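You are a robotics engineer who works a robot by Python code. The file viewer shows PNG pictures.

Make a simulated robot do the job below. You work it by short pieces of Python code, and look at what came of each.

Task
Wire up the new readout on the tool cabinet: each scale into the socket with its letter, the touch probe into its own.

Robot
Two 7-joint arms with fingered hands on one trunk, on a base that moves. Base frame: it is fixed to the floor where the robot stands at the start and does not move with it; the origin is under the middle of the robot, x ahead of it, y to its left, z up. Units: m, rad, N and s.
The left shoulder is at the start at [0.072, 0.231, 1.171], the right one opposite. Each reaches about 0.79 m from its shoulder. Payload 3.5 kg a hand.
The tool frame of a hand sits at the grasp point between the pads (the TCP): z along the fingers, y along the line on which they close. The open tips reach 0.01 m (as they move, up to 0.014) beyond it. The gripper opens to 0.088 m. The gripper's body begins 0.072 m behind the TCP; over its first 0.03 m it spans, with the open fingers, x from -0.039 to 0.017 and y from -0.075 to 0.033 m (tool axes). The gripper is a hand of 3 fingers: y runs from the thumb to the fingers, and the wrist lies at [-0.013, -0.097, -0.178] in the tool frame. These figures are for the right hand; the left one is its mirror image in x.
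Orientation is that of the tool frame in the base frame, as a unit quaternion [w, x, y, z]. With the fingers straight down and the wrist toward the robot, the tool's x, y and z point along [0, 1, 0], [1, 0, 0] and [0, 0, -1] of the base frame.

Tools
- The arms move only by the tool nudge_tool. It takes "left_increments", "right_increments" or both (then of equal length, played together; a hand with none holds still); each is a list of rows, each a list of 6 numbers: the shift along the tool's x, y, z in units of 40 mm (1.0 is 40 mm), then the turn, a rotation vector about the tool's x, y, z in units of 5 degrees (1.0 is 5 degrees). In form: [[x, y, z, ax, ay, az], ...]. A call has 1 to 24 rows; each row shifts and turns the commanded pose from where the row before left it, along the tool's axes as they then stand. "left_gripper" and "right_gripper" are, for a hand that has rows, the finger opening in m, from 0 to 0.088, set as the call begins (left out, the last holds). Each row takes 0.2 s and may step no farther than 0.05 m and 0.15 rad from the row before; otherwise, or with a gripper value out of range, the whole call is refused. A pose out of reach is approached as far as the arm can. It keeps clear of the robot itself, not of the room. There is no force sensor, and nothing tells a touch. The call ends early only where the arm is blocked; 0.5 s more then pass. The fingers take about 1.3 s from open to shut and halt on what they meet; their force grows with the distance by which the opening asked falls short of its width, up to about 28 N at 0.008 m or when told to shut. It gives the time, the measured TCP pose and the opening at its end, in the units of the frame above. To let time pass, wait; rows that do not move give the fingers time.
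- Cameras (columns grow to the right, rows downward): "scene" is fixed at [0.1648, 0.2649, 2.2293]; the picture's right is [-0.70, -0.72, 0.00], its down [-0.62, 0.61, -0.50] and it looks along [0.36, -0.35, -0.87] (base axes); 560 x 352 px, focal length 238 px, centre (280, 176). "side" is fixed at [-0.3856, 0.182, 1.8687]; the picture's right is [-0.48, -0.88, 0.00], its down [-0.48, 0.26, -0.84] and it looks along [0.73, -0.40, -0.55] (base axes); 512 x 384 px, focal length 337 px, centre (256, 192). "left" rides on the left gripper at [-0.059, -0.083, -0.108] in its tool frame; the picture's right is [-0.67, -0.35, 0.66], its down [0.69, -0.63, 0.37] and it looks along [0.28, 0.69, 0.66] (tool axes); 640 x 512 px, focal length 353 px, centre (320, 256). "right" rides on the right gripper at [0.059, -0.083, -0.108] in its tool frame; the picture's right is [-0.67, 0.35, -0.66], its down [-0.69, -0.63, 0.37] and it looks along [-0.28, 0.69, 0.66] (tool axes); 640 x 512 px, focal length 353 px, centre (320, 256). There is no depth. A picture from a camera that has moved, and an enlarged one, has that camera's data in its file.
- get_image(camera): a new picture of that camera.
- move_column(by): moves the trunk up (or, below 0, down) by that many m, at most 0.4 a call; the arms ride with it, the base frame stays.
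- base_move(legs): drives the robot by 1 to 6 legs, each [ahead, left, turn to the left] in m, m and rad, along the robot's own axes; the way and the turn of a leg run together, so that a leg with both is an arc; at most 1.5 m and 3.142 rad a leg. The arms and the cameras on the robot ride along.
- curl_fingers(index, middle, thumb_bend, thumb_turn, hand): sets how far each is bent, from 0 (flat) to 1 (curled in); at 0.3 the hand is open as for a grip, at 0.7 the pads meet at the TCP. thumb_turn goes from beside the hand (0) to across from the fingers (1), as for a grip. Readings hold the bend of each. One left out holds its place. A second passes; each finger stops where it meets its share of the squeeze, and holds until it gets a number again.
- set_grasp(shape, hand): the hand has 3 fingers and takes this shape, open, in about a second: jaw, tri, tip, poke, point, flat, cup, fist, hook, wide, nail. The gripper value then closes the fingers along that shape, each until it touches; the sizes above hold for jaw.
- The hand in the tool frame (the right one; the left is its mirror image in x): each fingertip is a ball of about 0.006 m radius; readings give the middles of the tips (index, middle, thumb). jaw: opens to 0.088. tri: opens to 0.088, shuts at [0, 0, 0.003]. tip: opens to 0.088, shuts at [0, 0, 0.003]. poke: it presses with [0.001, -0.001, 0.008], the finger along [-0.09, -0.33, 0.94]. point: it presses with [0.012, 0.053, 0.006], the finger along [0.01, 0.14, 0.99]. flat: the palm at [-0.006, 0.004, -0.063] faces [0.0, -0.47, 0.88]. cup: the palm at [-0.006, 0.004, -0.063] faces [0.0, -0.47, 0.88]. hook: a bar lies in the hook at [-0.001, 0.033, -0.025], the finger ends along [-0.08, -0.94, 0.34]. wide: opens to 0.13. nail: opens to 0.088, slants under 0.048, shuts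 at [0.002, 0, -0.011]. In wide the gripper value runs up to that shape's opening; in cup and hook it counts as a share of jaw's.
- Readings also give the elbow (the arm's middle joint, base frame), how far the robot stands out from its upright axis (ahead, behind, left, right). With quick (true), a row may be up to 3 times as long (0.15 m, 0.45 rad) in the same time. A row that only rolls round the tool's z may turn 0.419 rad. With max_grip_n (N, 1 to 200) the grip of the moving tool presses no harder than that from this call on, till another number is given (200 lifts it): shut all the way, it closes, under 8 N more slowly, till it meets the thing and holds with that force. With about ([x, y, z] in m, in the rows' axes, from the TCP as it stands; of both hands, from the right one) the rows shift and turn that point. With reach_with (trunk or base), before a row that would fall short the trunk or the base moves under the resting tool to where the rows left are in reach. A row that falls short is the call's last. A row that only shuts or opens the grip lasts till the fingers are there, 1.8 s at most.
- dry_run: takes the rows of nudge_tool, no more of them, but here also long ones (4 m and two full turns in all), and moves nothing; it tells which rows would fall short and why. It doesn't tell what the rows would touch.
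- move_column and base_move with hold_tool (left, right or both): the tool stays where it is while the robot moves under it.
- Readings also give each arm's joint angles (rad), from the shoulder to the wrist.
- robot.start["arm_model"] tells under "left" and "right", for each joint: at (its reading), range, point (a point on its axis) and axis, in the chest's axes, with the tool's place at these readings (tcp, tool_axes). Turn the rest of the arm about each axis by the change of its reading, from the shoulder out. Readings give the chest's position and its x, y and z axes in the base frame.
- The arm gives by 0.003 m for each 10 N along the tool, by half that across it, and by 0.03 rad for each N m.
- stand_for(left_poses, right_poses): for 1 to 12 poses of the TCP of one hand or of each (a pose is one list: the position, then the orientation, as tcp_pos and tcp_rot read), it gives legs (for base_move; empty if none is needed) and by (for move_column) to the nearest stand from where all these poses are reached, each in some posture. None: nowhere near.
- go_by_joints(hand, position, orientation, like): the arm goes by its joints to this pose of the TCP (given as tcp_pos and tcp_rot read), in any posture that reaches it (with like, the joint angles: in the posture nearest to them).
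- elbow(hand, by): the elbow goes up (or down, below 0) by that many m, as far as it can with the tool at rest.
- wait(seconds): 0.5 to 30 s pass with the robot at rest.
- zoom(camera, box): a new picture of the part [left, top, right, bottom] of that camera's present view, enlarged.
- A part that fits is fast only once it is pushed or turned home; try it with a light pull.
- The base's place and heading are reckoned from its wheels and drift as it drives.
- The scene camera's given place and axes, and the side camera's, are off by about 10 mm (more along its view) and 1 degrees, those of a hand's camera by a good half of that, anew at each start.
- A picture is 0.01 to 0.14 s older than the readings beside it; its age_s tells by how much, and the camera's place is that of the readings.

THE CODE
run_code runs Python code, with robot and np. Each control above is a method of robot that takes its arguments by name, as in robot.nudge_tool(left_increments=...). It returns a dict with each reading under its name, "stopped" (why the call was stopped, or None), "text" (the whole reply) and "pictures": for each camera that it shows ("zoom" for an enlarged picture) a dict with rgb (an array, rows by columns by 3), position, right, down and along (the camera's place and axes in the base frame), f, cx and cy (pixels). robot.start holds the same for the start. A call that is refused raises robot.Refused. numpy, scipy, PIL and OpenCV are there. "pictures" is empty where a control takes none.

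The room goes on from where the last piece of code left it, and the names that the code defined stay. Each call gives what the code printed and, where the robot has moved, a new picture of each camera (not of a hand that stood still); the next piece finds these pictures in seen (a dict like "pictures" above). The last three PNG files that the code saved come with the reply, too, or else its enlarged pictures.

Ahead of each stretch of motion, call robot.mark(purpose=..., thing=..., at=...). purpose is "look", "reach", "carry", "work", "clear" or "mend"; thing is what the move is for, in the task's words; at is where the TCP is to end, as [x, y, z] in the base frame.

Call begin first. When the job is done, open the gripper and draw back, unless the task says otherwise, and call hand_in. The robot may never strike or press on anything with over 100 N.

Request:
begin()

```text
The code runs in /workdir/runs/start0.
clock: 0.0
left_tcp_pos: [0.357, 0.3167, 1.3512]
left_tcp_rot: [0.001, 0.706, 0.708, -0.001]
left_gripper_width: 0.0876
left_shape: jaw
left_bend: [0.3, 0.3, 0.3, 0.97]
left_fingertips: [[-0.0045, 0.0485, 0.0019], [0.0089, 0.0498, 0.0037], [0.0003, -0.0494, 0.0012]]
left_joint angles: [2.208, 1.634, -0.92, 1.773, 2.861, -2.552, 1.77]
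left_elbow: [0.1554, 0.4825, 1.3133]
right_tcp_pos: [0.4677, -0.0074, 1.3231]
right_tcp_rot: [-0.001, 0.707, 0.707, 0.0]
right_gripper_width: 0.0873
right_shape: jaw
right_bend: [0.3, 0.3, 0.3, 0.97]
right_fingertips: [[0.0054, 0.0495, 0.0027], [-0.0091, 0.0503, 0.0026], [0.0001, -0.05, 0.001]]
right_joint angles: [2.56, 0.785, -1.52, 1.382, -1.92, 1.901, -2.616]
right_elbow: [0.2551, -0.2724, 1.409]
trunk travel left (down, up): [-0.225, 0.23]
robot x, y, heading: [-0.0023, 0.001, -0.001]
stands out: [0.531, 0.23, 0.554, 0.334]
chest position: [0.0144, 0.0019, 1.1479]
chest axes: [[0.9898, -0.0002, -0.1422], [0.0, 1.0, -0.0012], [0.1422, 0.0012, 0.9898]]
at 0 s; pictures: scene, right, left, side
```

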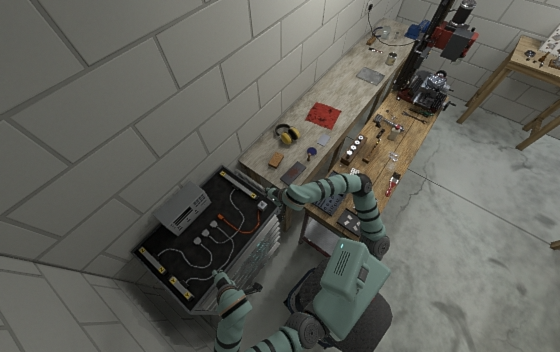

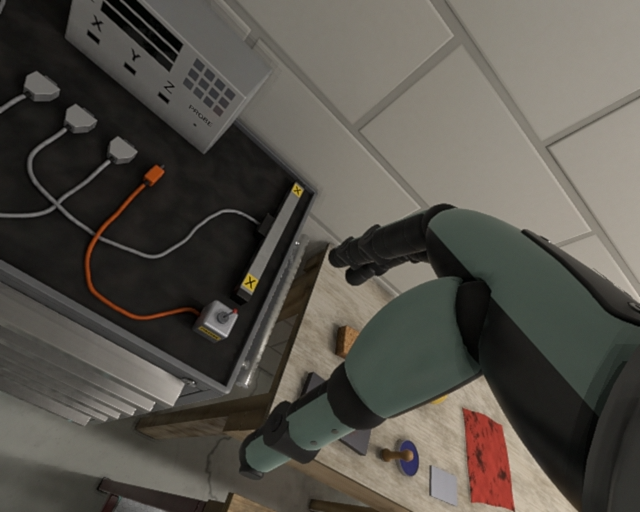

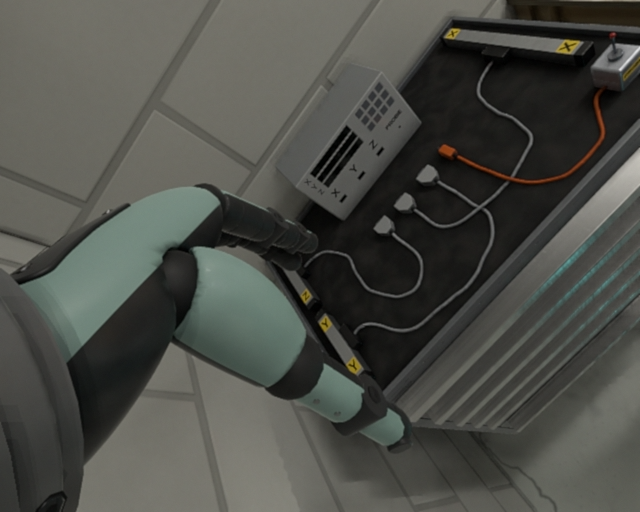

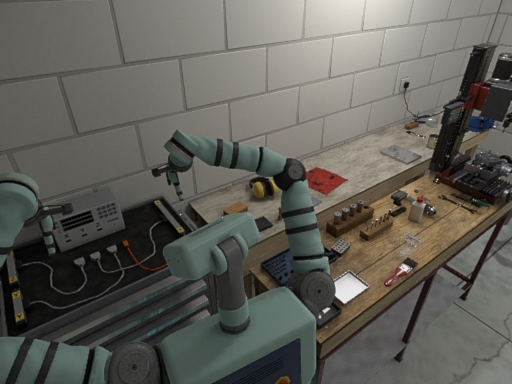

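```python
import json
print(robot.start.keys())
print(json.dumps(robot.start['arm_model'],default=str)[:5000])
for k,v in robot.start['pictures'].items():
    print(k,{a:(b if a!='rgb' else b.shape) for a,b in v.items()})
from PIL import Image
def save(p,name):
    Image.fromarray(p['rgb']).save(name)
z=robot.zoom(camera='left',box=[270,50,490,270]); print(z['text']); zl0=z['pictures']['zoom']
z=robot.zoom(camera='right',box=[0,0,280,224]); zr0=z['pictures']['zoom']
z=robot.zoom(camera='scene',box=[125,150,295,320]); zs0=z['pictures']['zoom']
```

```text
dict_keys(['stopped', 'text', 'clock', 'left_tcp_pos', 'left_tcp_rot', 'left_gripper_width', 'left_shape', 'left_bend', 'left_fingertips', 'left_joint angles', 'left_elbow', 'right_tcp_pos', 'right_tcp_rot', 'right_gripper_width', 'right_shape', 'right_bend', 'right_fingertips', 'right_joint angles', 'right_elbow', 'trunk travel left (down, up)', 'robot x, y, heading', 'stands out', 'chest position', 'chest axes', 'pictures', 'arm_model'])
{"left": {"at": [2.20784, 1.63345, -0.91926, 1.77291, 2.86042, -2.55202, 1.76907], "range": [[-1.15192, 2.96706], [-0.40143, 2.56563], [-2.56563, 2.56563], [0.03491, 2.51327], [-2.86234, 2.86234], [-2.86234, 2.86234], [-3.00197, 3.00197]], "point": [[0.0369, 0.1716, 0.0011], [0.0529, 0.2296, 0.0315], [0.0698, 0.3097, 0.0697], [0.1169, 0.4834, 0.1833], [0.1434, 0.4483, 0.2686], [0.1853, 0.3263, 0.4139], [0.2244, 0.3263, 0.3752]], "axis": [[0.0009, -0.955, -0.2966], [-0.5967, -0.2385, 0.7662], [-0.1878, -0.8868, -0.4224], [0.9476, -0.0504, -0.3155], [-0.2155, 0.6281, -0.7477], [-0.9528, 0.1695, -0.252], [-0.7111, -0.0009, 0.7031]], "slides": [false, false, false, false, false, false, false], "tcp": [0.3069, 0.3137, 0.252], "tool_axes": [[-0.0011, 1.0, 0.0002], [0.9895, 0.001, 0.1447], [0.1447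, 0.0004, -0.9895]]}, "right": {"at": [2.56075, 0.78627, -1.52036, 1.38282, -1.91986, 1.90136, -2.61555], "range": [[-1.15192, 2.96706], [-0.40143, 2.56563], [-2.56563, 2.56563], [0.03491, 2.51327], [-2.86234, 2.86234], [-2.86234, 2.86234], [-3.00197, 3.00197]], "point": [[0.037, -0.1744, 0.0007], [0.0478, -0.231, 0.0356], [0.0915, -0.2517, 0.1119], [0.1995, -0.272, 0.2941], [0.2395, -0.2008, 0.3444], [0.2978, -0.0244, 0.4018], [0.3368, -0.0243, 0.3631]], "axis": [[-0.0006, -0.9557, 0.2944], [0.8374, -0.1614, -0.5223], [0.483, -0.2289, 0.8452], [-0.8492, 0.1128, 0.5159], [0.3, 0.907, 0.2954], [0.0479, 0.7504, -0.6593], [0.7097, 0.0023, -0.7045]], "slides": [false, false, false, false, false, false, false], "tcp": [0.419, -0.0113, 0.2397], "tool_axes": [[-0.001, 1.0, 0.0021], [0.9898, 0.0007, 0.1428], [0.1428, 0.0023, -0.9898]]}}
scene {'position': array([0.1648, 0.2649, 2.2293]), 'right': array([-0.6989, -0.7152,  0.    ]), 'down': array([-0.6198,  0.6057, -0.4989]), 'along': array([ 0.3568, -0.3487, -0.8667]), 'f': 237.9, 'cx': 280.0, 'cy': 176.0, 'age_s': 0.091, 'rgb': (352, 560, 3)}
right {'position': array([0.3848, 0.0499, 1.4312]), 'right': array([ 0.3486, -0.6692,  0.6563]), 'down': array([-0.6298, -0.6858, -0.3646]), 'along': array([ 0.6941, -0.2862, -0.6605]), 'f': 353.3, 'cx': 320.0, 'cy': 256.0, 'age_s': 0.026, 'rgb': (512, 640, 3)}
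left {'position': array([0.2772, 0.2566, 1.4594]), 'right': array([-0.348 , -0.6713, -0.6543]), 'down': array([-0.6308,  0.684 , -0.3664]), 'along': array([ 0.6936,  0.2854, -0.6615]), 'f': 353.3, 'cx': 320.0, 'cy': 256.0, 'age_s': 0.05, 'rgb': (512, 640, 3)}
side {'position': array([-0.3856,  0.182 ,  1.8687]), 'right': array([-0.483 , -0.8756,  0.    ]), 'down': array([-0.4795,  0.2645, -0.8367]), 'along': array([ 0.7327, -0.4041, -0.5476]), 'f': 336.9, 'cx': 256.0, 'cy': 192.0, 'age_s': 0.101, 'rgb': (384, 512, 3)}
2.33 times; it has an f, cx and cy of its own
at 0 s; pictures: 002_zoom.png, 003_zoom.png, 004_zoom.png
```

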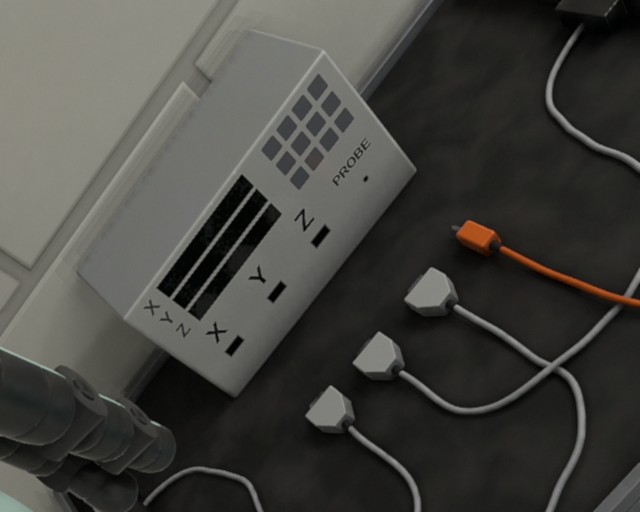

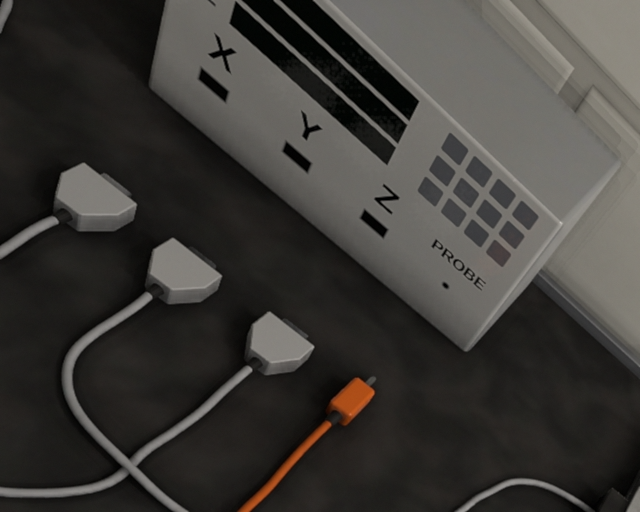

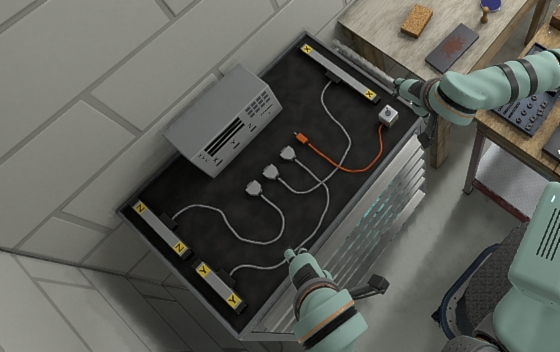

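```python
Z={}
def zoom(cam,box,name=None):
    z=robot.zoom(camera=cam,box=box)['pictures']['zoom']
    if name: Z[name]=z
    return z
zoom('right',[10,60,170,188],'r_plugs');zoom('right',[55,0,235,160],'r_sock');zoom('left',[360,135,480,245],'l_plugs')
for k in Z: print(k,{a:(b if a!='rgb' else b.shape) for a,b in Z[k].items()})
```

```text
r_plugs {'position': array([0.3848, 0.0499, 1.4312]), 'right': array([ 0.3486, -0.6692,  0.6563]), 'down': array([-0.6298, -0.6858, -0.3646]), 'along': array([ 0.6941, -0.2862, -0.6605]), 'f': 1413.3, 'cx': 1240.0, 'cy': 784.0, 'age_s': 0.026, 'rgb': (512, 640, 3)}
r_sock {'position': array([0.3848, 0.0499, 1.4312]), 'right': array([ 0.3486, -0.6692,  0.6563]), 'down': array([-0.6298, -0.6858, -0.3646]), 'along': array([ 0.6941, -0.2862, -0.6605]), 'f': 1130.6, 'cx': 880.0, 'cy': 819.2, 'age_s': 0.026, 'rgb': (512, 640, 3)}
l_plugs {'position': array([0.2772, 0.2566, 1.4594]), 'right': array([-0.348 , -0.6713, -0.6543]), 'down': array([-0.6308,  0.684 , -0.3664]), 'along': array([ 0.6936,  0.2854, -0.6615]), 'f': 1644.5, 'cx': -145.5, 'cy': 563.2, 'age_s': 0.05, 'rgb': (512, 640, 3)}
at 0 s; pictures: 005_zoom.png, 006_zoom.png, 007_zoom.png
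```

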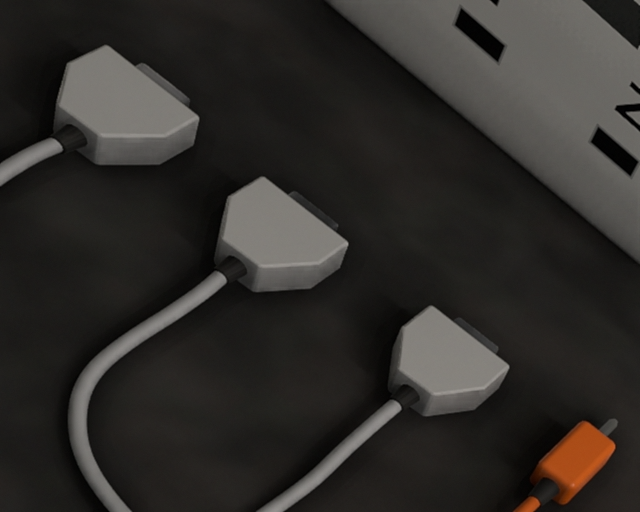

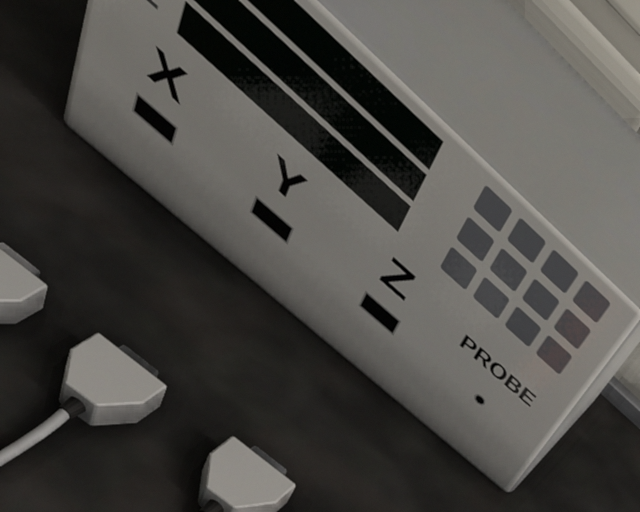

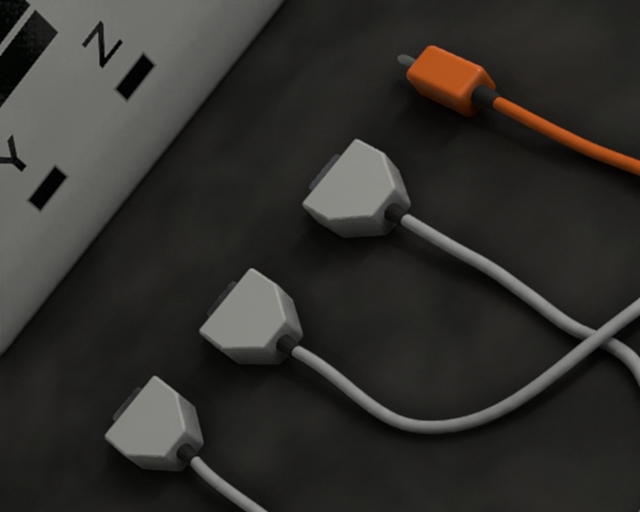

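```python
def ray(p,uv):
    d=p['along']+p['right']*(uv[0]-p['cx'])/p['f']+p['down']*(uv[1]-p['cy'])/p['f']
    return p['position'],d/np.linalg.norm(d)
def tri(*obs):
    A=np.zeros((3,3));b=np.zeros(3);rs=[]
    for p,uv in obs:
        o,d=ray(p,uv);M=np.eye(3)-np.outer(d,d);A+=M;b+=M@o;rs.append((o,M))
    X=np.linalg.solve(A,b)
    return X,[round(float(np.linalg.norm(M@(X-o))),4) for o,M in rs]
def proj(p,X):
    X=np.asarray(X)-p['position'];z=X@p['along']
    return np.stack([p['cx']+p['f']*(X@p['right'])/z,p['cy']+p['f']*(X@p['down'])/z],-1)
np.set_printoptions(precision=4,suppress=True,linewidth=160)
pts={
'sX':[(zl0,(234.5,345.5)),(zr0,(213,84)),(zs0,(218.5,170.5))],
'sY':[(zl0,(277,292)),(zr0,(297,156.5)),(zs0,(237,158))],
'sZ':[(zl0,(320.5,236)),(zr0,(374,223.5)),(zs0,(252.5,142.5))],
'sP':[(zl0,(366,178.5)),(zr0,(445.5,285.5))],
'BL':[(zl0,(235,396)),(zr0,(150,87))],
'BR':[(zl0,(416,170)),(zr0,(467,351))],
'TR':[(zl0,(324,51)),(zr0,(561,222))],
'TRb':[(zl0,(250,30)),(zr0,(620,155))],
'p1L':[(Z['l_plugs'],(106,434)),(Z['r_plugs'],(106,45))],
'p1R':[(Z['l_plugs'],(155,376)),(Z['r_plugs'],(198,117))],
'p2L':[(Z['l_plugs'],(200,330)),(Z['r_plugs'],(262,177))],
'p2R':[(Z['l_plugs'],(252,268)),(Z['r_plugs'],(348,243))],
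'p3L':[(Z['l_plugs'],(303,203)),(Z['r_plugs'],(431,306))],
'p3R':[(Z['l_plugs'],(357,139)),(Z['r_plugs'],(508,366))],
'p1c':[(Z['l_plugs'],(194,459)),(Z['r_plugs'],(58,144))],
'p2c':[(Z['l_plugs'],(294,350)),(Z['r_plugs'],(222,275))],
'p3c':[(Z['l_plugs'],(404,218)),(Z['r_plugs'],(396,404))],
'otip':[(Z['l_plugs'],(400,58)),(Z['r_plugs'],(615,422))],
'oc':[(Z['l_plugs'],(495,102)),(Z['r_plugs'],(535,500))],
}
P0={}
for k,v in pts.items():
    X,e=tri(*v[:2]);P0[k]=X;print(k,X,e, proj(zs0,X).round(1))
```

```text
sX [0.8409 0.3506 0.9839] [0.0043, 0.0043] [221.2 150.8]
sY [0.8507 0.2922 0.9826] [0.0042, 0.0042] [238.1 133.7]
sZ [0.8592 0.233  0.9827] [0.0046, 0.0046] [254.8 117.2]
sP [0.8681 0.1736 0.9821] [0.0046, 0.0046] [270.9 101.1]
BL [0.8397 0.3873 0.9415] [0.005, 0.005] [215.3 165.6]
BR [0.8781 0.1359 0.9396] [0.0046, 0.0046] [283.7  96.6]
TR [0.8737 0.1387 1.0922] [0.0038, 0.0038] [269.3  73.6]
TRb [0.9826 0.1545 1.0951] [0.0027, 0.0027] [240.1  50.8]
p1L [0.744  0.3431 0.9572] [0.0046, 0.0046] [247.9 177.9]
p1R [0.7495 0.3127 0.9555] [0.0046, 0.0046] [256.6 168.6]
p2L [0.7493 0.2868 0.956 ] [0.0048, 0.0048] [264.7 161.9]
p2R [0.754  0.2554 0.9557] [0.0046, 0.0046] [273.5 152.7]
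p3L [0.759  0.2238 0.956 ] [0.0049, 0.0049] [282.  143.5]
p3R [0.7628 0.1924 0.9564] [0.0048, 0.0048] [290.5 134.7]
p1c [0.7078 0.3229 0.949 ] [0.0049, 0.0049] [263.3 183.3]
p2c [0.7129 0.2661 0.9487] [0.0049, 0.0049] [280. 167.]
p3c [0.7211 0.2028 0.9498] [0.0051, 0.0051] [297.3 148.7]
otip [0.7871 0.157  0.9468] [0.005, 0.005] [296.4 121.6]
oc [0.7317 0.1501 0.949 ] [0.0052, 0.0052] [310.4 133.2]
at 0 s; pictures: none, as the robot has not moved
```

```python
zoom('scene',[200,180,420,352],'s_base');zoom('side',[0,170,210,340],'side_cab');zoom('right',[220,190,480,490],'r_fing')
S=robot.start['pictures']
def onz(p,uv,z):
    o,d=ray(p,uv);return o+d*(z-o[2])/d[2]
for uv in [(116,209),(310,31),(423,116),(243,341)]:
    print(onz(zs0,uv,0.96))
```

```text
[0.9084 0.6252 0.96  ]
[ 0.9901 -0.0509  0.96  ]
[ 0.5488 -0.103   0.96  ]
[0.4428 0.5594 0.96  ]
at 0 s; pictures: 008_zoom.png, 009_zoom.png, 010_zoom.png
```

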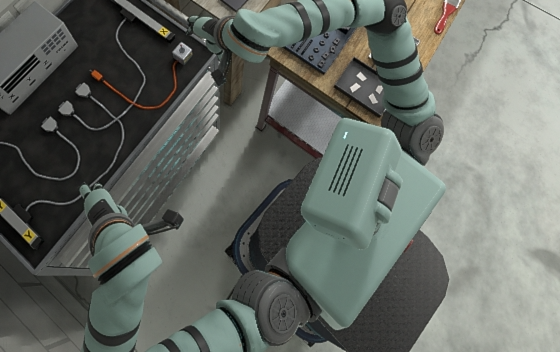

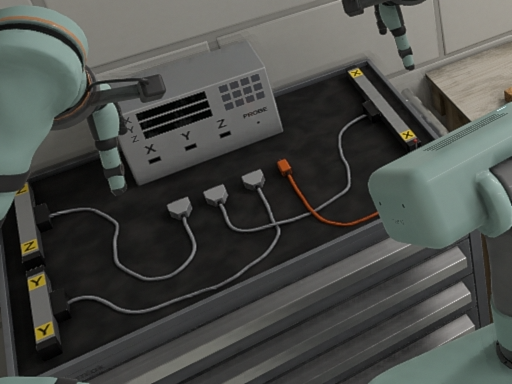

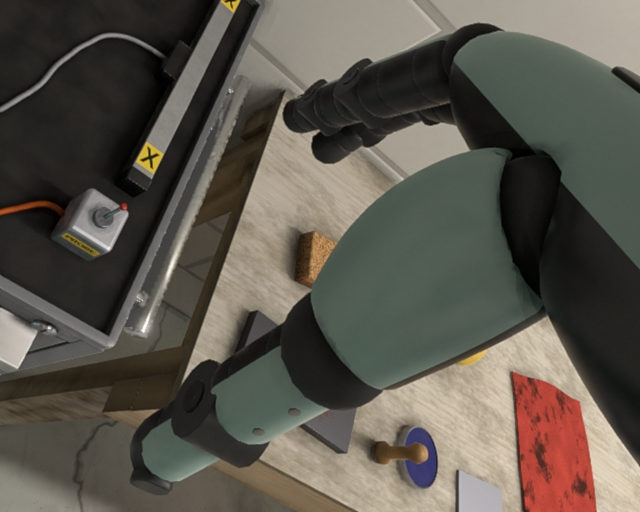

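```python
zoom('side',[45,200,130,264],'side6');zoom('scene',[170,180,263,238],'scene6');zoom('left',[320,100,427,210],'l_sock')
for k in ['side6','scene6','l_sock']: print(k,{a:(b if a!='rgb' else b.shape) for a,b in Z[k].items()})
```

```text
side6 {'position': array([-0.3856,  0.182 ,  1.8687]), 'right': array([-0.483 , -0.8756,  0.    ]), 'down': array([-0.4795,  0.2645, -0.8367]), 'along': array([ 0.7327, -0.4041, -0.5476]), 'f': 2021.6, 'cx': 1267.0, 'cy': -48.0, 'age_s': 0.101, 'rgb': (384, 512, 3)}
scene6 {'position': array([0.1648, 0.2649, 2.2293]), 'right': array([-0.6989, -0.7152,  0.    ]), 'down': array([-0.6198,  0.6057, -0.4989]), 'along': array([ 0.3568, -0.3487, -0.8667]), 'f': 1432.4, 'cx': 662.4, 'cy': -22.7, 'age_s': 0.091, 'rgb': (352, 560, 3)}
l_sock {'position': array([0.2772, 0.2566, 1.4594]), 'right': array([-0.348 , -0.6713, -0.6543]), 'down': array([-0.6308,  0.684 , -0.3664]), 'along': array([ 0.6936,  0.2854, -0.6615]), 'f': 1644.5, 'cx': 71.0, 'cy': 726.1, 'age_s': 0.05, 'rgb': (512, 640, 3)}
at 0 s; pictures: 011_zoom.png, 012_zoom.png, 013_zoom.png
```

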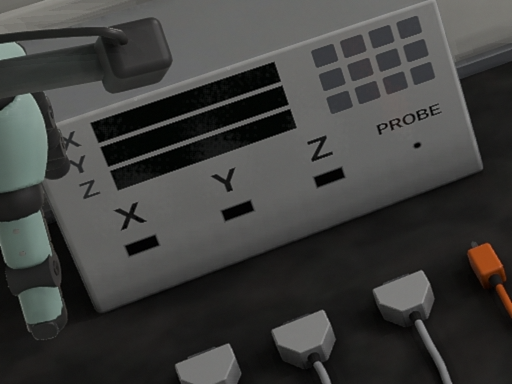

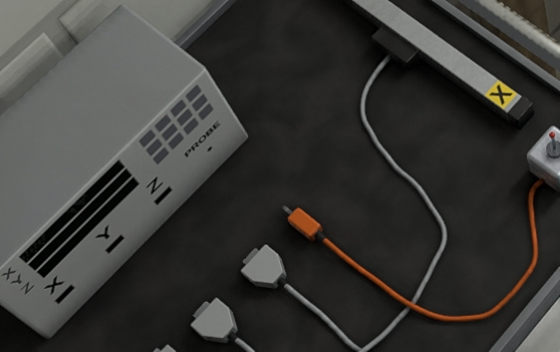

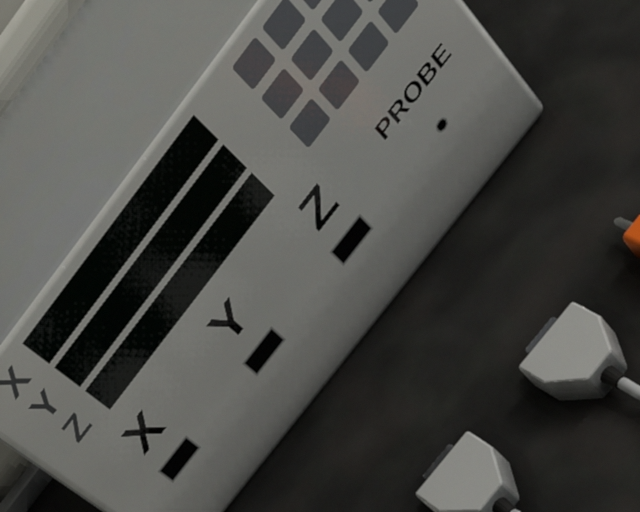

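```python
import time, cv2
from scipy.spatial.transform import Rotation as Rot
from scipy.optimize import least_squares
SIZE={'left':(640,512),'right':(640,512),'scene':(560,352),'side':(512,384)}
def mosaic(cam,box,k=4):
    W,H=SIZE[cam];tw,th=W/k,H/k
    x0,y0,x1,y1=box
    nx=int(np.ceil((x1-x0)/tw-1e-6));ny=int(np.ceil((y1-y0)/th-1e-6))
    x0=int(max(0,min(x0,W-nx*tw)));y0=int(max(0,min(y0,H-ny*th)))
    img=np.zeros((ny*H,nx*W,3),np.uint8);first=None
    for j in range(ny):
        for i in range(nx):
            z=robot.zoom(camera=cam,box=[x0+i*tw,y0+j*th,x0+(i+1)*tw,y0+(j+1)*th])['pictures']['zoom']
            if first is None: first=z
            assert abs(z['cx']+i*W-first['cx'])<0.3 and abs(z['cy']+j*H-first['cy'])<0.3,(z['cx'],z['cy'],first['cx'],first['cy'])
            img[j*H:(j+1)*H,i*W:(i+1)*W]=z['rgb']
    p=dict(first);p['rgb']=img;p['cam']=cam
    return p
t=time.time()
M={}
M['l0']=mosaic('left',[270,0,590,256]);M['r0']=mosaic('right',[0,0,320,384])
M['sc0']=mosaic('scene',[125,165,265,341]);M['si0']=mosaic('side',[0,170,256,362])
print(time.time()-t)
for k in M: print(k,M[k]['rgb'].shape,M[k]['f'],M[k]['cx'],M[k]['cy'])
save(M['l0'],'a.png');save(M['r0'],'b.png');save(M['si0'],'c.png')
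```

```text
13.455897331237793
l0 (1024, 1280, 3) 1413.3 200.0 1024.0
r0 (1536, 1280, 3) 1413.3 1280.0 1024.0
sc0 (704, 560, 3) 951.5 620.0 44.0
si0 (768, 1024, 3) 1347.8 1024.0 88.0
at 0 s; pictures: a.png, b.png, c.png
```

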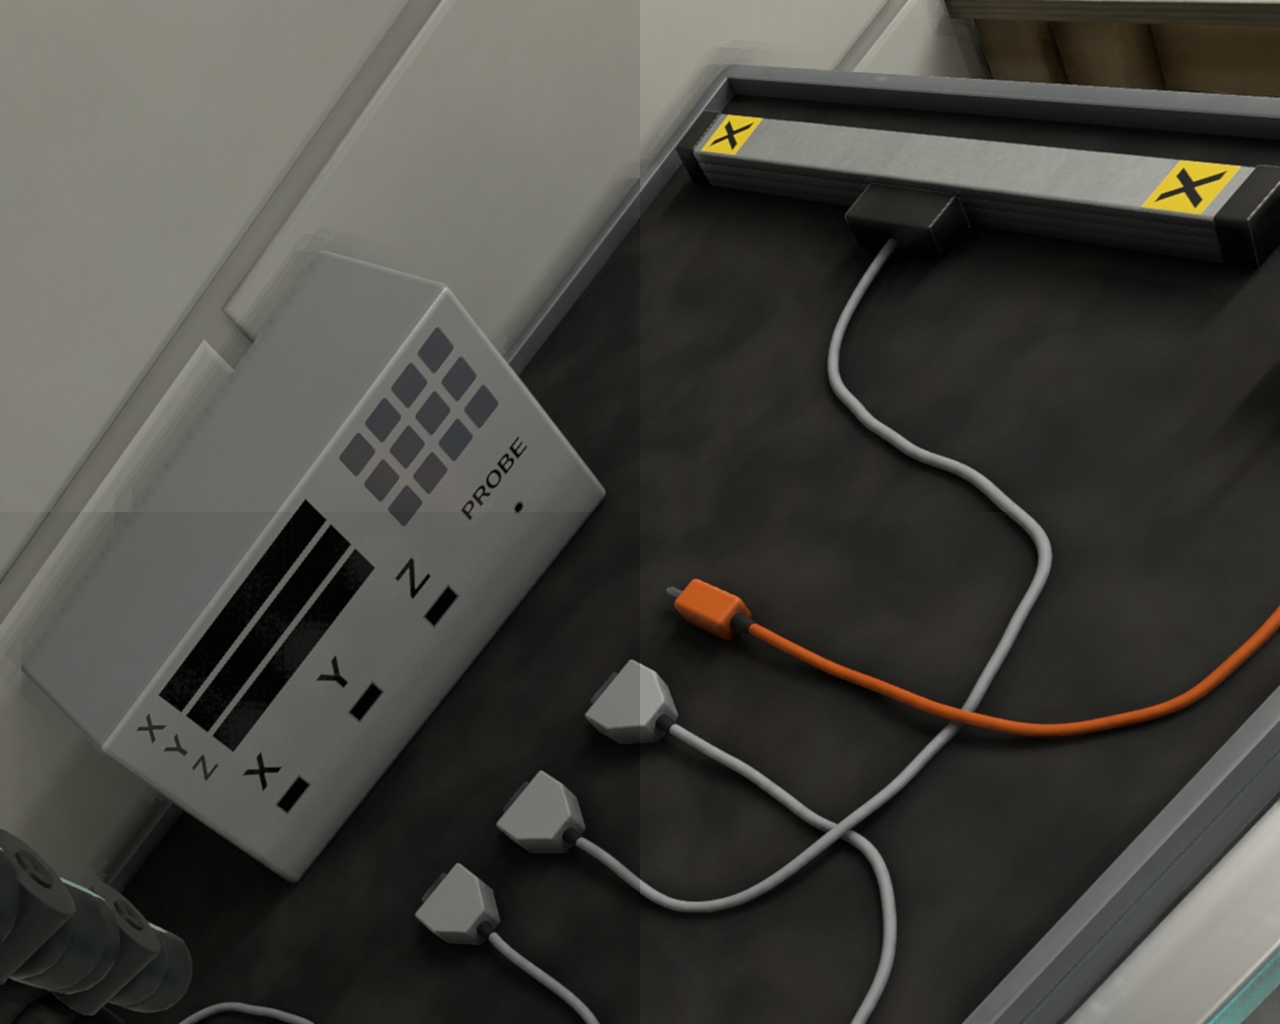

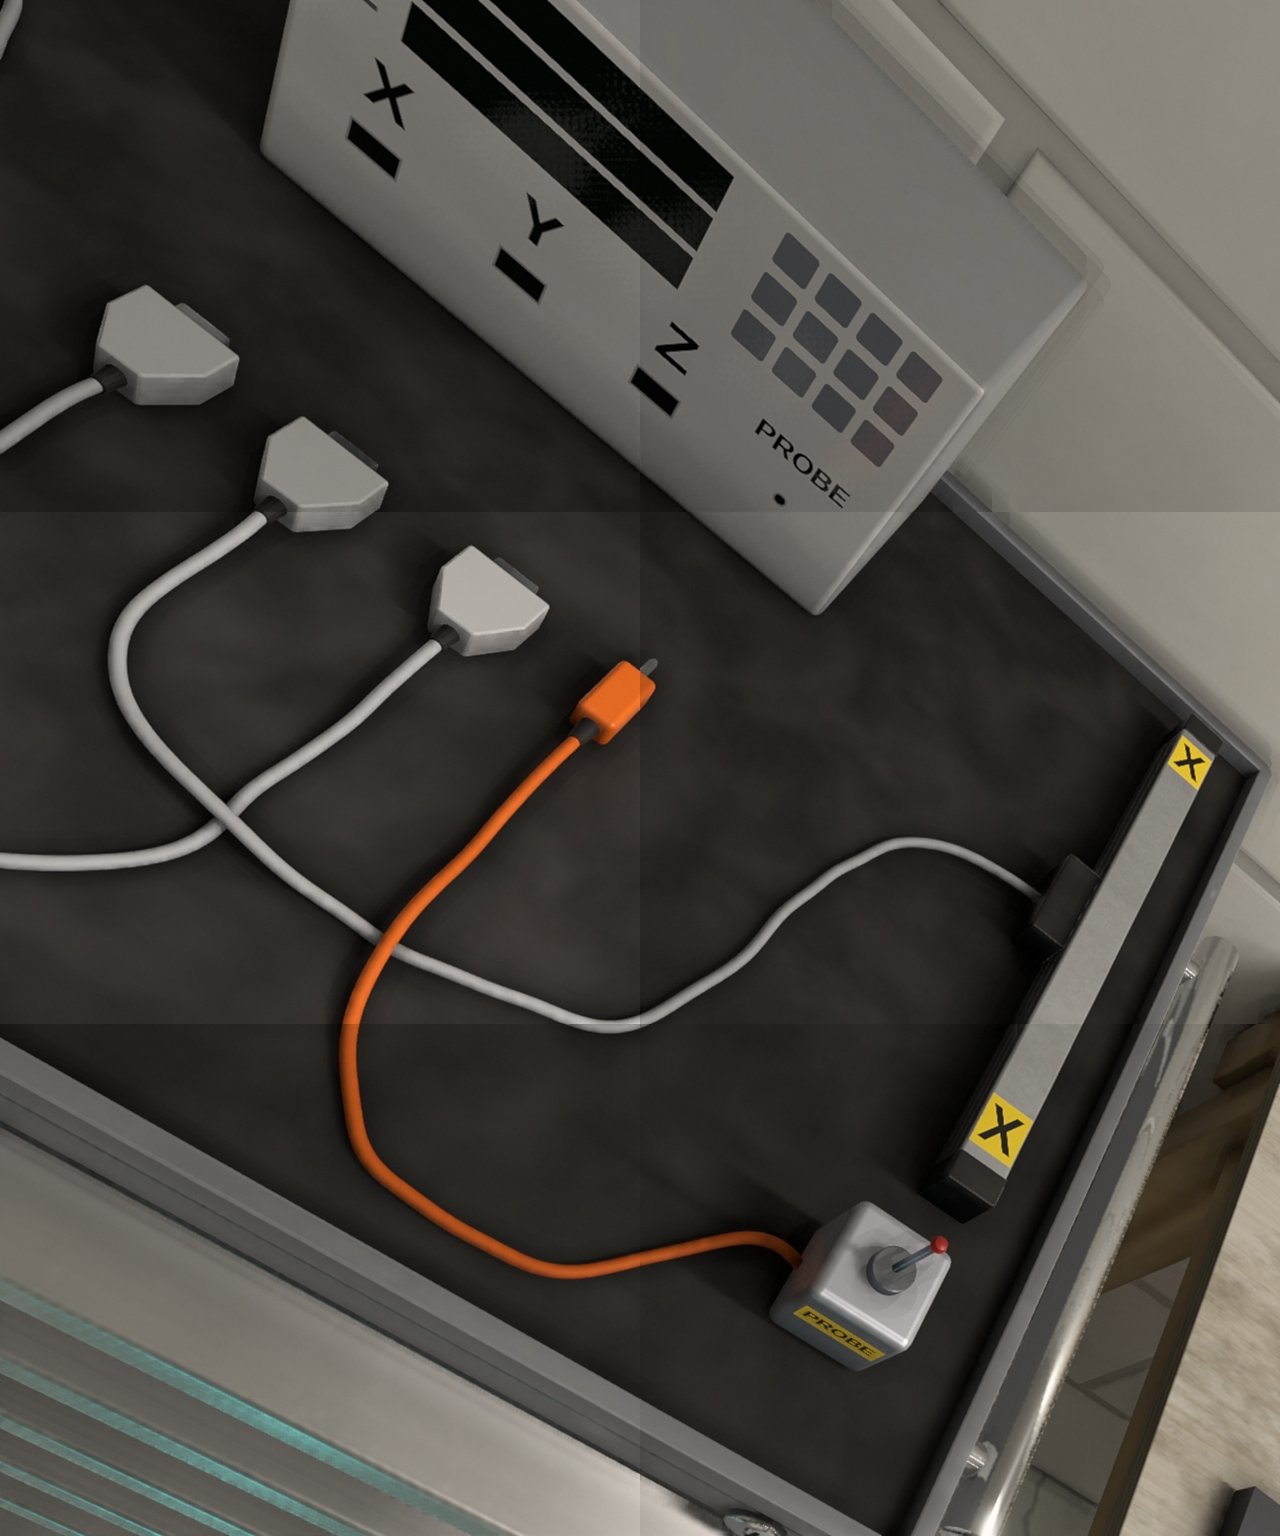

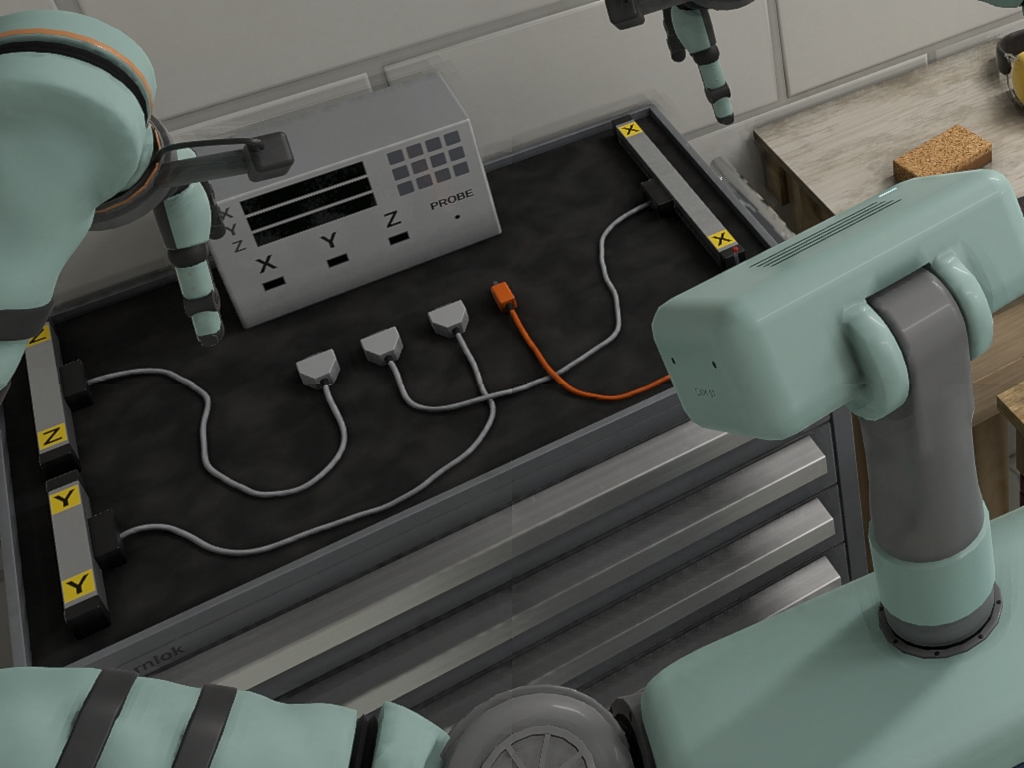

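```python
from scipy import ndimage as ndi
def faceaxes(psi):
    n=np.array([np.cos(psi),np.sin(psi),0]);l=np.array([-np.sin(psi),np.cos(psi),0]);return n,l,np.array([0,0,1.])
def rectify(p,O,U,V,ur,vr,res):
    us=np.arange(ur[0],ur[1],res);vs=np.arange(vr[1],vr[0],-res)
    X=O+us[None,:,None]*U+vs[:,None,None]*V
    uv=proj(p,X).astype(np.float32)-0.5
    return cv2.remap(p['rgb'],uv[...,0],uv[...,1],cv2.INTER_CUBIC),us,vs
psi=np.radians(8.7);n,l,up=faceaxes(psi)
ims=[]
for k in ['l0','r0','si0','sc0']:
    im,us,vs=rectify(M[k],P0['sX'],-l,up,(-0.06,0.25),(-0.07,0.13),0.0005);ims.append(im)
Image.fromarray(np.vstack([np.hstack(ims[:2]),np.hstack(ims[2:])])).save('a.png')
save(M['sc0'],'b.png')
```

```text
at 0 s; pictures: a.png, b.png
```

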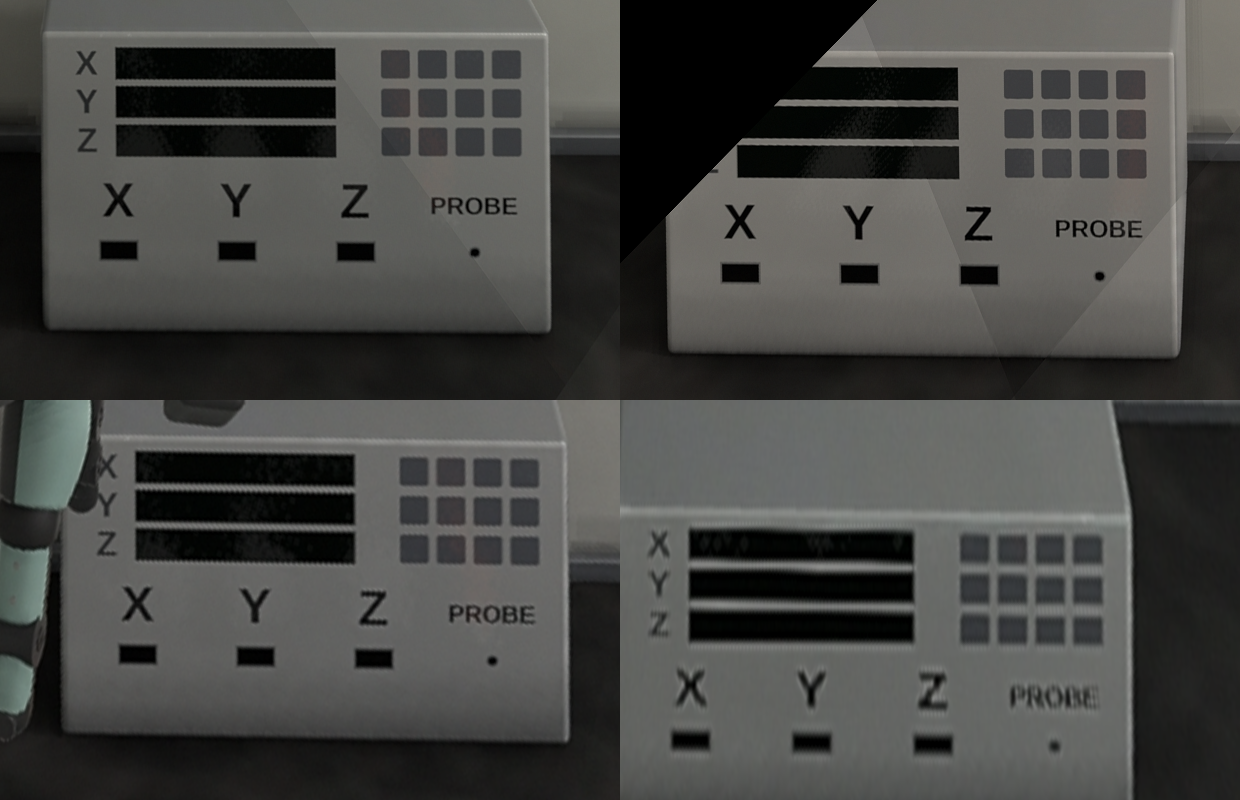

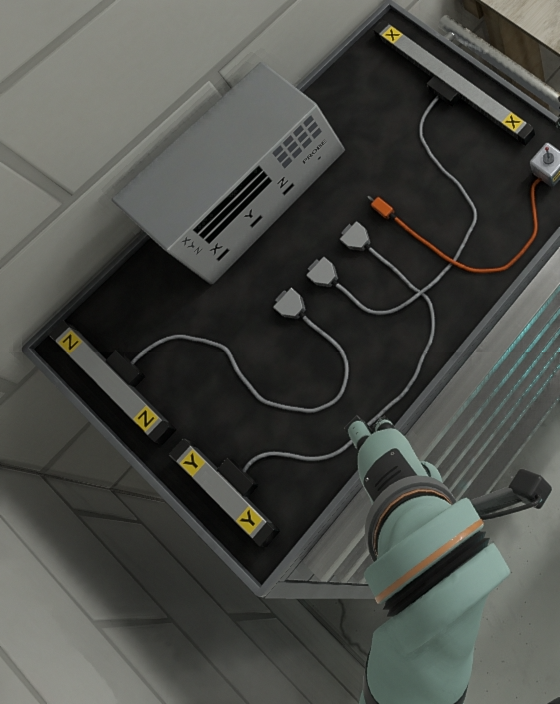

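```python
FM={'sX':(0,0),'sY':(0.06,0),'sZ':(0.12,0),'sP':(0.18,0)}
for i in range(4):
    for j in range(3): FM[f'k{i}{j}']=(0.1395+0.0187*i,0.055+0.0196*j)
HS={k:((0.0125,0.008) if k in('sX','sY','sZ') else (0.005,0.005) if k=='sP' else (0.0093,0.0096)) for k in FM}
def gray(im): return im.astype(np.float32).mean(2)
def blob(p,O,U,V,name,off=(0,0),iters=3,res=0.0001,ret=False):
    c=np.array(FM[name])+off;h=HS[name]
    for it in range(iters):
        im,us,vs=rectify(p,O,U,V,(c[0]-h[0]*1.3,c[0]+h[0]*1.3),(c[1]-h[1]*1.3,c[1]+h[1]*1.3),res)
        g=cv2.GaussianBlur(gray(im),(0,0),1.5);lo=np.percentile(g,5 if name!='sP' else 1);hi=np.percentile(g,85)
        lab,nn=ndi.label(g<(lo+hi)/2)
        best=None
        for q in range(1,nn+1):
            m=lab==q
            if m.sum()<200: continue
            yy,xx=np.nonzero(m);cc=np.array([us[xx].mean(),vs[yy].mean()])
            d=np.linalg.norm(cc-c)
            if best is None or d<best[0]: best=(d,cc,m.sum()*res*res*1e6,(us[xx].std()*12**.5,vs[yy].std()*12**.5))
        if best is None: return None
        c=best[1]
    return proj(p,O+c[0]*U+c[1]*V),c,best[2],best[3]
OBS=[]
offs={'l0':((119,250),(395,141)),'r0':((120,273),(399,163)),'si0':((138,255),(414,148)),'sc0':((70,340),(354,229))}
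for k,(a,b) in offs.items():
    os_=np.array([a[0]*0.0005-0.06,0.13-a[1]*0.0005]);ok=np.array([b[0]*0.0005-0.06,0.13-b[1]*0.0005])-FM['k00']
    for nm in FM:
        r=blob(M[k],P0['sX'],-l,up,nm,os_ if nm in('sX','sY') else ok)
        OBS.append((k,nm,r[0],0.4))
        if nm[0]=='s' or nm in('k00','k32'): print(k,nm,r[0],r[1],round(r[2],1),np.array(r[3]))
```

```text
l0 sX [293.1979 794.7678] [-0.0008  0.005 ] 165.0 [0.0183 0.009 ]
l0 sY [365.9539 702.0983] [0.0583 0.0046] 166.1 [0.0184 0.009 ]
l0 sZ [441.1376 606.3899] [0.1177 0.0043] 167.4 [0.0185 0.0091]
l0 sP [518.7381 507.4988] [0.1772 0.004 ] 15.4 [0.004  0.0037]
l0 k00 [405.2819 506.1649] [0.1377 0.0593] 202.8 [0.0142 0.0141]
l0 k32 [435.7467 350.5106] [0.193  0.0979] 204.1 [0.0143 0.0141]
r0 sX [373.7063 149.27  ] [-0.     -0.0063] 170.8 [0.0185 0.0092]
r0 sY [519.7307 275.3746] [ 0.0595 -0.0069] 172.3 [0.0186 0.0092]
r0 sZ [654.749  391.9748] [ 0.1194 -0.0074] 175.1 [0.0187 0.0094]
r0 sP [779.705  499.7763] [ 0.1796 -0.0079] 16.7 [0.0041 0.0039]
r0 k00 [753.1994 335.6667] [0.1395 0.0486] 209.2 [0.0144 0.0144]
r0 k32 [919.2297 377.4109] [0.1951 0.0878] 211.0 [0.0145 0.0144]
si0 sX [274.1261 283.7341] [0.0086 0.003 ] 164.5 [0.0183 0.009 ]
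si0 sY [337.8698 260.513 ] [0.0676 0.0019] 164.4 [0.0183 0.009 ]
si0 sZ [398.9594 238.2714] [0.1267 0.0008] 164.8 [0.0184 0.009 ]
si0 sP [457.512  216.9287] [ 0.186  -0.0002] 14.3 [0.0039 0.0036]
si0 k00 [405.8108 188.236 ] [0.147  0.0557] 201.3 [0.0142 0.0141]
si0 k32 [452.1143 138.3727] [0.202  0.0935] 202.5 [0.0143 0.014 ]
sc0 sX [223.0442 254.7715] [-0.0249 -0.04  ] 157.2 [0.0188 0.0083]
sc0 sY [256.3219 221.4117] [ 0.0357 -0.0411] 157.5 [0.0188 0.0083]
sc0 sZ [288.4105 189.2462] [ 0.0963 -0.0421] 154.2 [0.0188 0.0082]
sc0 sP [319.3606 158.157 ] [ 0.1571 -0.043 ] 20.2 [0.0044 0.0044]
sc0 k00 [286.9561 162.7464] [0.1172 0.0157] 210.9 [0.0144 0.0145]
sc0 k32 [308.5291 121.1603] [0.1736 0.0553] 208.7 [0.0146 0.0142]
at 0 s; pictures: none, as the robot has not moved
```

```python
def yellow(p,uv,r):
    x0,y0=int(max(0,uv[0]-r)),int(max(0,uv[1]-r));im=p['rgb'][y0:int(uv[1]+r),x0:int(uv[0]+r)].astype(float)
    y=(im[...,0]+im[...,1])/2-im[...,2];m=y>np.percentile(y,98)/2
    lab,nn=ndi.label(ndi.binary_dilation(m,iterations=3));q=np.argmax(np.bincount(lab[lab>0]));m&=lab==q
    h=cv2.convexHull(np.argwhere(m)[:,::-1].astype(np.float32));mo=cv2.moments(h)
    return np.array([mo['m10']/mo['m00']+x0+0.5,mo['m01']/mo['m00']+y0+0.5])
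M['l0b']=mosaic('left',[270,256,430,384])
for k,nm,uv,r in [('l0','Xf',(732,135),40),('l0','Xn',(1191,187),60),('r0','Xf',(1190,763),40),('r0','Xn',(1001,1131),50),
   ('si0','Xf',(629,129),20),('si0','Xn',(723,239),22),('sc0','Xf',(392,34),18),('sc0','Xn',(514,122),18),
   ('si0','Zn',(52,436),22),('si0','Yf',(64,498),22),('si0','Yn',(78,585),24),('sc0','Zn',(146,418),20),('sc0','Yf',(192,461),20),('sc0','Yn',(250,521),20),
   ('l0b','Zn',(146,164),36),('l0b','Yf',(224,272),42),('l0b','Yn',(337,440),48)]:
    c=yellow(M[k],uv,r);OBS.append((k,nm,c,0.7));print(k,nm,c)
CAL={c:np.zeros(6) for c in SIZE}
DRIFT={}   # stand id -> (dx,dy,dyaw)
def corr(p,cal=None,drift=None):
    cal=CAL[p['cam']] if cal is None else cal
    R=np.stack([p['right'],p['down'],p['along']],1)
    u,s,vt=np.linalg.svd(R);R=u@vt
    pos=p['position']+R@cal[3:];R2=R@Rot.from_rotvec(cal[:3]).as_matrix()
    if drift is not None:
        Rz=Rot.from_rotvec([0,0,drift[2]]).as_matrix();pos=Rz@pos+[drift[0],drift[1],0];R2=Rz@R2
    q=dict(p);q['position']=pos;q['right'],q['down'],q['along']=R2.T
    return q
def BA0():
    free=sorted({o[1] for o in OBS if o[1] not in FM})
    init=[tri(*[(M[o[0]],o[2]) for o in OBS if o[1]==f])[0] for f in free]
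    fm=[k for k in FM if k!='sX']
    cams=list(SIZE)
    x0=np.concatenate([np.zeros(24),P0['sX'],[psi],np.ravel([FM[k] for k in fm]),np.ravel(init)])
    def unpack(x):
        cal={c:x[6*i:6*i+6] for i,c in enumerate(cams)};O=x[24:27];n,l,up=faceaxes(x[27])
        f2={k:x[28+2*i:30+2*i] for i,k in enumerate(fm)};f2['sX']=np.zeros(2)
        pts={k:O-l*v[0]+up*v[1] for k,v in f2.items()};b=28+2*len(fm)
        for i,k in enumerate(free): pts[k]=x[b+3*i:b+3*i+3]
        return cal,pts,f2
    def res(x):
        cal,pts,f2=unpack(x);cs={k:corr(M[k],cal[M[k]['cam']]) for k in {o[0] for o in OBS}}
        r=[(proj(cs[k],pts[nm])-uv)/s for k,nm,uv,s in OBS]
        for c in cams:
            s=0.55 if c in('left','right') else 1
            r+= [cal[c][:3]/(0.011*s),cal[c][3:]/(np.array([0.007,0.007,0.015])*s)]
        r.append(np.array([f2[k][1] for k in('sY','sZ','sP')])/0.00005)
        zs=np.array([pts[k][2] for k in('Xf','Xn','Zn','Yf','Yn')]);r.append((zs-zs.mean())/0.0003)
        return np.concatenate(r)
    s=least_squares(res,x0,x_scale=0.001);cal,pts,f2=unpack(s.x)
    C=np.linalg.inv(s.jac.T@s.jac)
    print('rms',np.sqrt((s.fun**2).mean()),'face',s.x[24:27],np.degrees(s.x[27]),'sd',np.sqrt(np.diag(C))[24:28])
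    return cal,pts,f2,s
cal,pts,f2,s=BA0()
for c in cal: print(c,np.degrees(cal[c][:3]),cal[c][3:])
for k in pts: print(k,pts[k],f2.get(k))
```

```text
l0 Xf [731.8588 134.6357]
l0 Xn [1191.0377  186.9745]
r0 Xf [1189.7295  762.6615]
r0 Xn [1001.3949 1130.2246]
si0 Xf [630.3557 129.6899]
si0 Xn [721.8994 239.1193]
sc0 Xf [392.5145  34.9225]
sc0 Xn [512.7439 121.8511]
si0 Zn [ 52.2624 436.3179]
si0 Yf [ 65.0509 499.6946]
si0 Yn [ 78.3968 586.0858]
sc0 Zn [145.7584 418.7488]
sc0 Yf [192.4061 463.1656]
sc0 Yn [249.2451 520.2534]
l0b Zn [143.7399 160.2223]
l0b Yf [222.7887 271.777 ]
l0b Yn [335.4599 438.7709]
rms 0.28984699911692474 face [0.8278 0.3493 0.9926] 7.683703209713449 sd [0.0087 0.0041 0.0083 0.0045]
left [-0.1625  0.1348  0.459 ] [ 0.0015  0.0015 -0.0029]
right [ 0.0228 -0.4976  0.1833] [-0.     -0.0043 -0.0006]
scene [0.5527 0.1431 0.743 ] [ 0.0049 -0.0043  0.0089]
side [-0.0152 -0.4865 -0.2506] [0.0035 0.0025 0.0029]
sY [0.8356 0.2916 0.9926] [0.0582 0.    ]
sZ [0.8434 0.2338 0.9926] [ 0.1166 -0.    ]
sP [0.8512 0.176  0.9926] [0.1749 0.    ]
k00 [0.846  0.214  1.0471] [0.1365 0.0545]
k01 [0.846  0.2141 1.0662] [0.1365 0.0736]
k02 [0.846  0.2141 1.0853] [0.1364 0.0927]
k10 [0.8485 0.196  1.0471] [0.1547 0.0545]
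k11 [0.8485 0.1961 1.0662] [0.1546 0.0736]
k12 [0.8484 0.1962 1.0853] [0.1545 0.0927]
k20 [0.8509 0.1781 1.0471] [0.1728 0.0545]
k21 [0.8509 0.1782 1.0662] [0.1727 0.0736]
k22 [0.8509 0.1782 1.0853] [0.1726 0.0927]
k30 [0.8533 0.1602 1.0471] [0.1909 0.0545]
k31 [0.8533 0.1602 1.0662] [0.1908 0.0736]
k32 [0.8533 0.1603 1.0854] [0.1907 0.0927]
sX [0.8278 0.3493 0.9926] [0. 0.]
Xf [ 0.9491 -0.0262  0.9752] None
Xn [ 0.7074 -0.0577  0.9752] None
Yf [0.6414 0.5213 0.9752] None
Yn [0.5404 0.5078 0.9751] None
Zn [0.7263 0.5345 0.9752] None
at 0 s; pictures: 030_zoom.png
```

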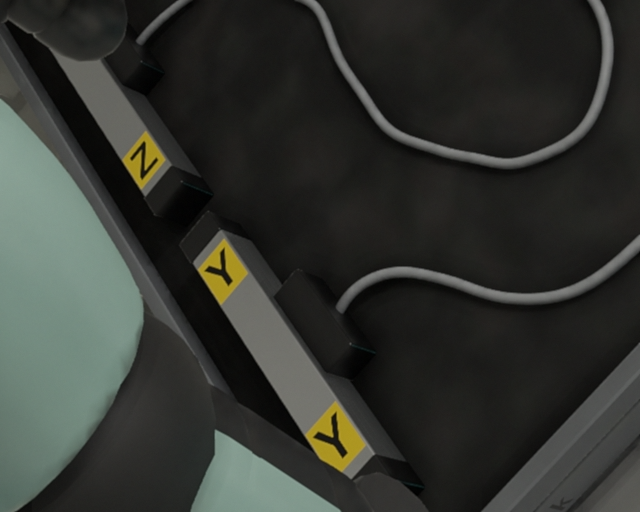

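```python
CAL.update(cal);FM.update({k:tuple(v) for k,v in f2.items()});FO=s.x[24:27].copy();psi=s.x[27];n,l,up=faceaxes(psi)
for k in Z: Z[k]['cam']={'r':'right','l':'left'}.get(k[0],'scene' if 'scene' in k or k=='s_base' else 'side')
zl0['cam']='left';zr0['cam']='right';zs0['cam']='scene'
for k in S: S[k]['cam']=k
def F(X): 
    X=np.asarray(X)-FO;return np.stack([X@n,X@l,X@up],-1)
for k,v in {
'BL':[(zl0,(235,396)),(zr0,(150,87))],'BR':[(zl0,(416,170)),(zr0,(467,351))],'TR':[(zl0,(324,51)),(zr0,(561,222))],'TRb':[(zl0,(250,30)),(zr0,(620,155))],
'p1L':[(Z['l_plugs'],(106,434)),(Z['r_plugs'],(106,45))],
'p1R':[(Z['l_plugs'],(155,376)),(Z['r_plugs'],(198,117))],
'p2L':[(Z['l_plugs'],(200,330)),(Z['r_plugs'],(262,177))],
'p2R':[(Z['l_plugs'],(252,268)),(Z['r_plugs'],(348,243))],
'p3L':[(Z['l_plugs'],(303,203)),(Z['r_plugs'],(431,306))],
'p3R':[(Z['l_plugs'],(357,139)),(Z['r_plugs'],(508,366))],
'p1c':[(Z['l_plugs'],(194,459)),(Z['r_plugs'],(58,144))],
'otip':[(Z['l_plugs'],(400,58)),(Z['r_plugs'],(615,422))],
'oc':[(Z['l_plugs'],(495,102)),(Z['r_plugs'],(535,500))],
'ball':[(M['r0'],(940,1245)),(M['sc0'],(550,151)),(M['si0'],(736,250))],
'cabBR':[(M['r0'],(1268,768)),(M['l0'],(727,66)),(M['si0'],(650,101))]}.items():
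    X,e=tri(*[(corr(p),uv) for p,uv in v]);P0[k]=X;print(k,X,F(X),e)
ims=[]
for k in ['l0','r0','sc0']:
    im,us,vs=rectify(corr(M[k]),FO+up*(P0['p2L'][2]-FO[2]),-l,n,(-0.005,0.215),(-0.15,-0.075),0.0002);ims.append(im)
Image.fromarray(np.vstack(ims)).save('a.png')
im,us,vs=rectify(corr(S['scene']),np.array([0,0,0.0]),np.array([0,-1.,0]),np.array([1.,0,0]),(-1.2,1.2),(-0.8,1.4),0.003)
im2,us,vs=rectify(corr(S['scene']),np.array([0,0,0.95]),np.array([0,-1.,0]),np.array([1.,0,0]),(-1.2,1.2),(-0.8,1.4),0.003)
Image.fromarray(np.hstack([im,im2])).save('b.png')
```

```text
BL [0.8251 0.3851 0.9531] [ 0.0022  0.0358 -0.0395] [0.0005, 0.0005]
BR [0.8595 0.1394 0.9521] [ 0.0033 -0.2123 -0.0406] [0.0002, 0.0002]
TR [0.8544 0.141  1.1015] [-0.0014 -0.21    0.1089] [0.0004, 0.0004]
TRb [0.9571 0.1561 1.1055] [ 0.1023 -0.2088  0.1129] [0.0012, 0.0012]
p1L [0.7328 0.3425 0.9672] [-0.095   0.0059 -0.0254] [0.0001, 0.0001]
p1R [0.738  0.3127 0.9656] [-0.0939 -0.0243 -0.0271] [0.0, 0.0]
p2L [0.7377 0.2873 0.9659] [-0.0975 -0.0494 -0.0267] [0.0002, 0.0002]
p2R [0.742  0.2564 0.9656] [-0.0974 -0.0806 -0.027 ] [0.0, 0.0]
p3L [0.7467 0.2254 0.966 ] [-0.0969 -0.112  -0.0267] [0.0002, 0.0002]
p3R [0.7502 0.1947 0.9663] [-0.0976 -0.1429 -0.0263] [0.0, 0.0]
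p1c [0.6977 0.3231 0.9587] [-0.1324 -0.0086 -0.0339] [0.0003, 0.0003]
otip [0.7732 0.16   0.9573] [-0.0794 -0.1803 -0.0353] [0.0001, 0.0001]
oc [0.7202 0.1534 0.9584] [-0.1328 -0.1798 -0.0343] [0.0003, 0.0003]
ball [ 0.6154 -0.0492  1.0337] [-0.2638 -0.3665  0.041 ] [0.0021, 0.0015, 0.0007]
cabBR [ 1.0046 -0.0628  0.9682] [ 0.1201 -0.432  -0.0244] [0.0005, 0.0013, 0.0017]
at 0 s; pictures: a.png, b.png
```

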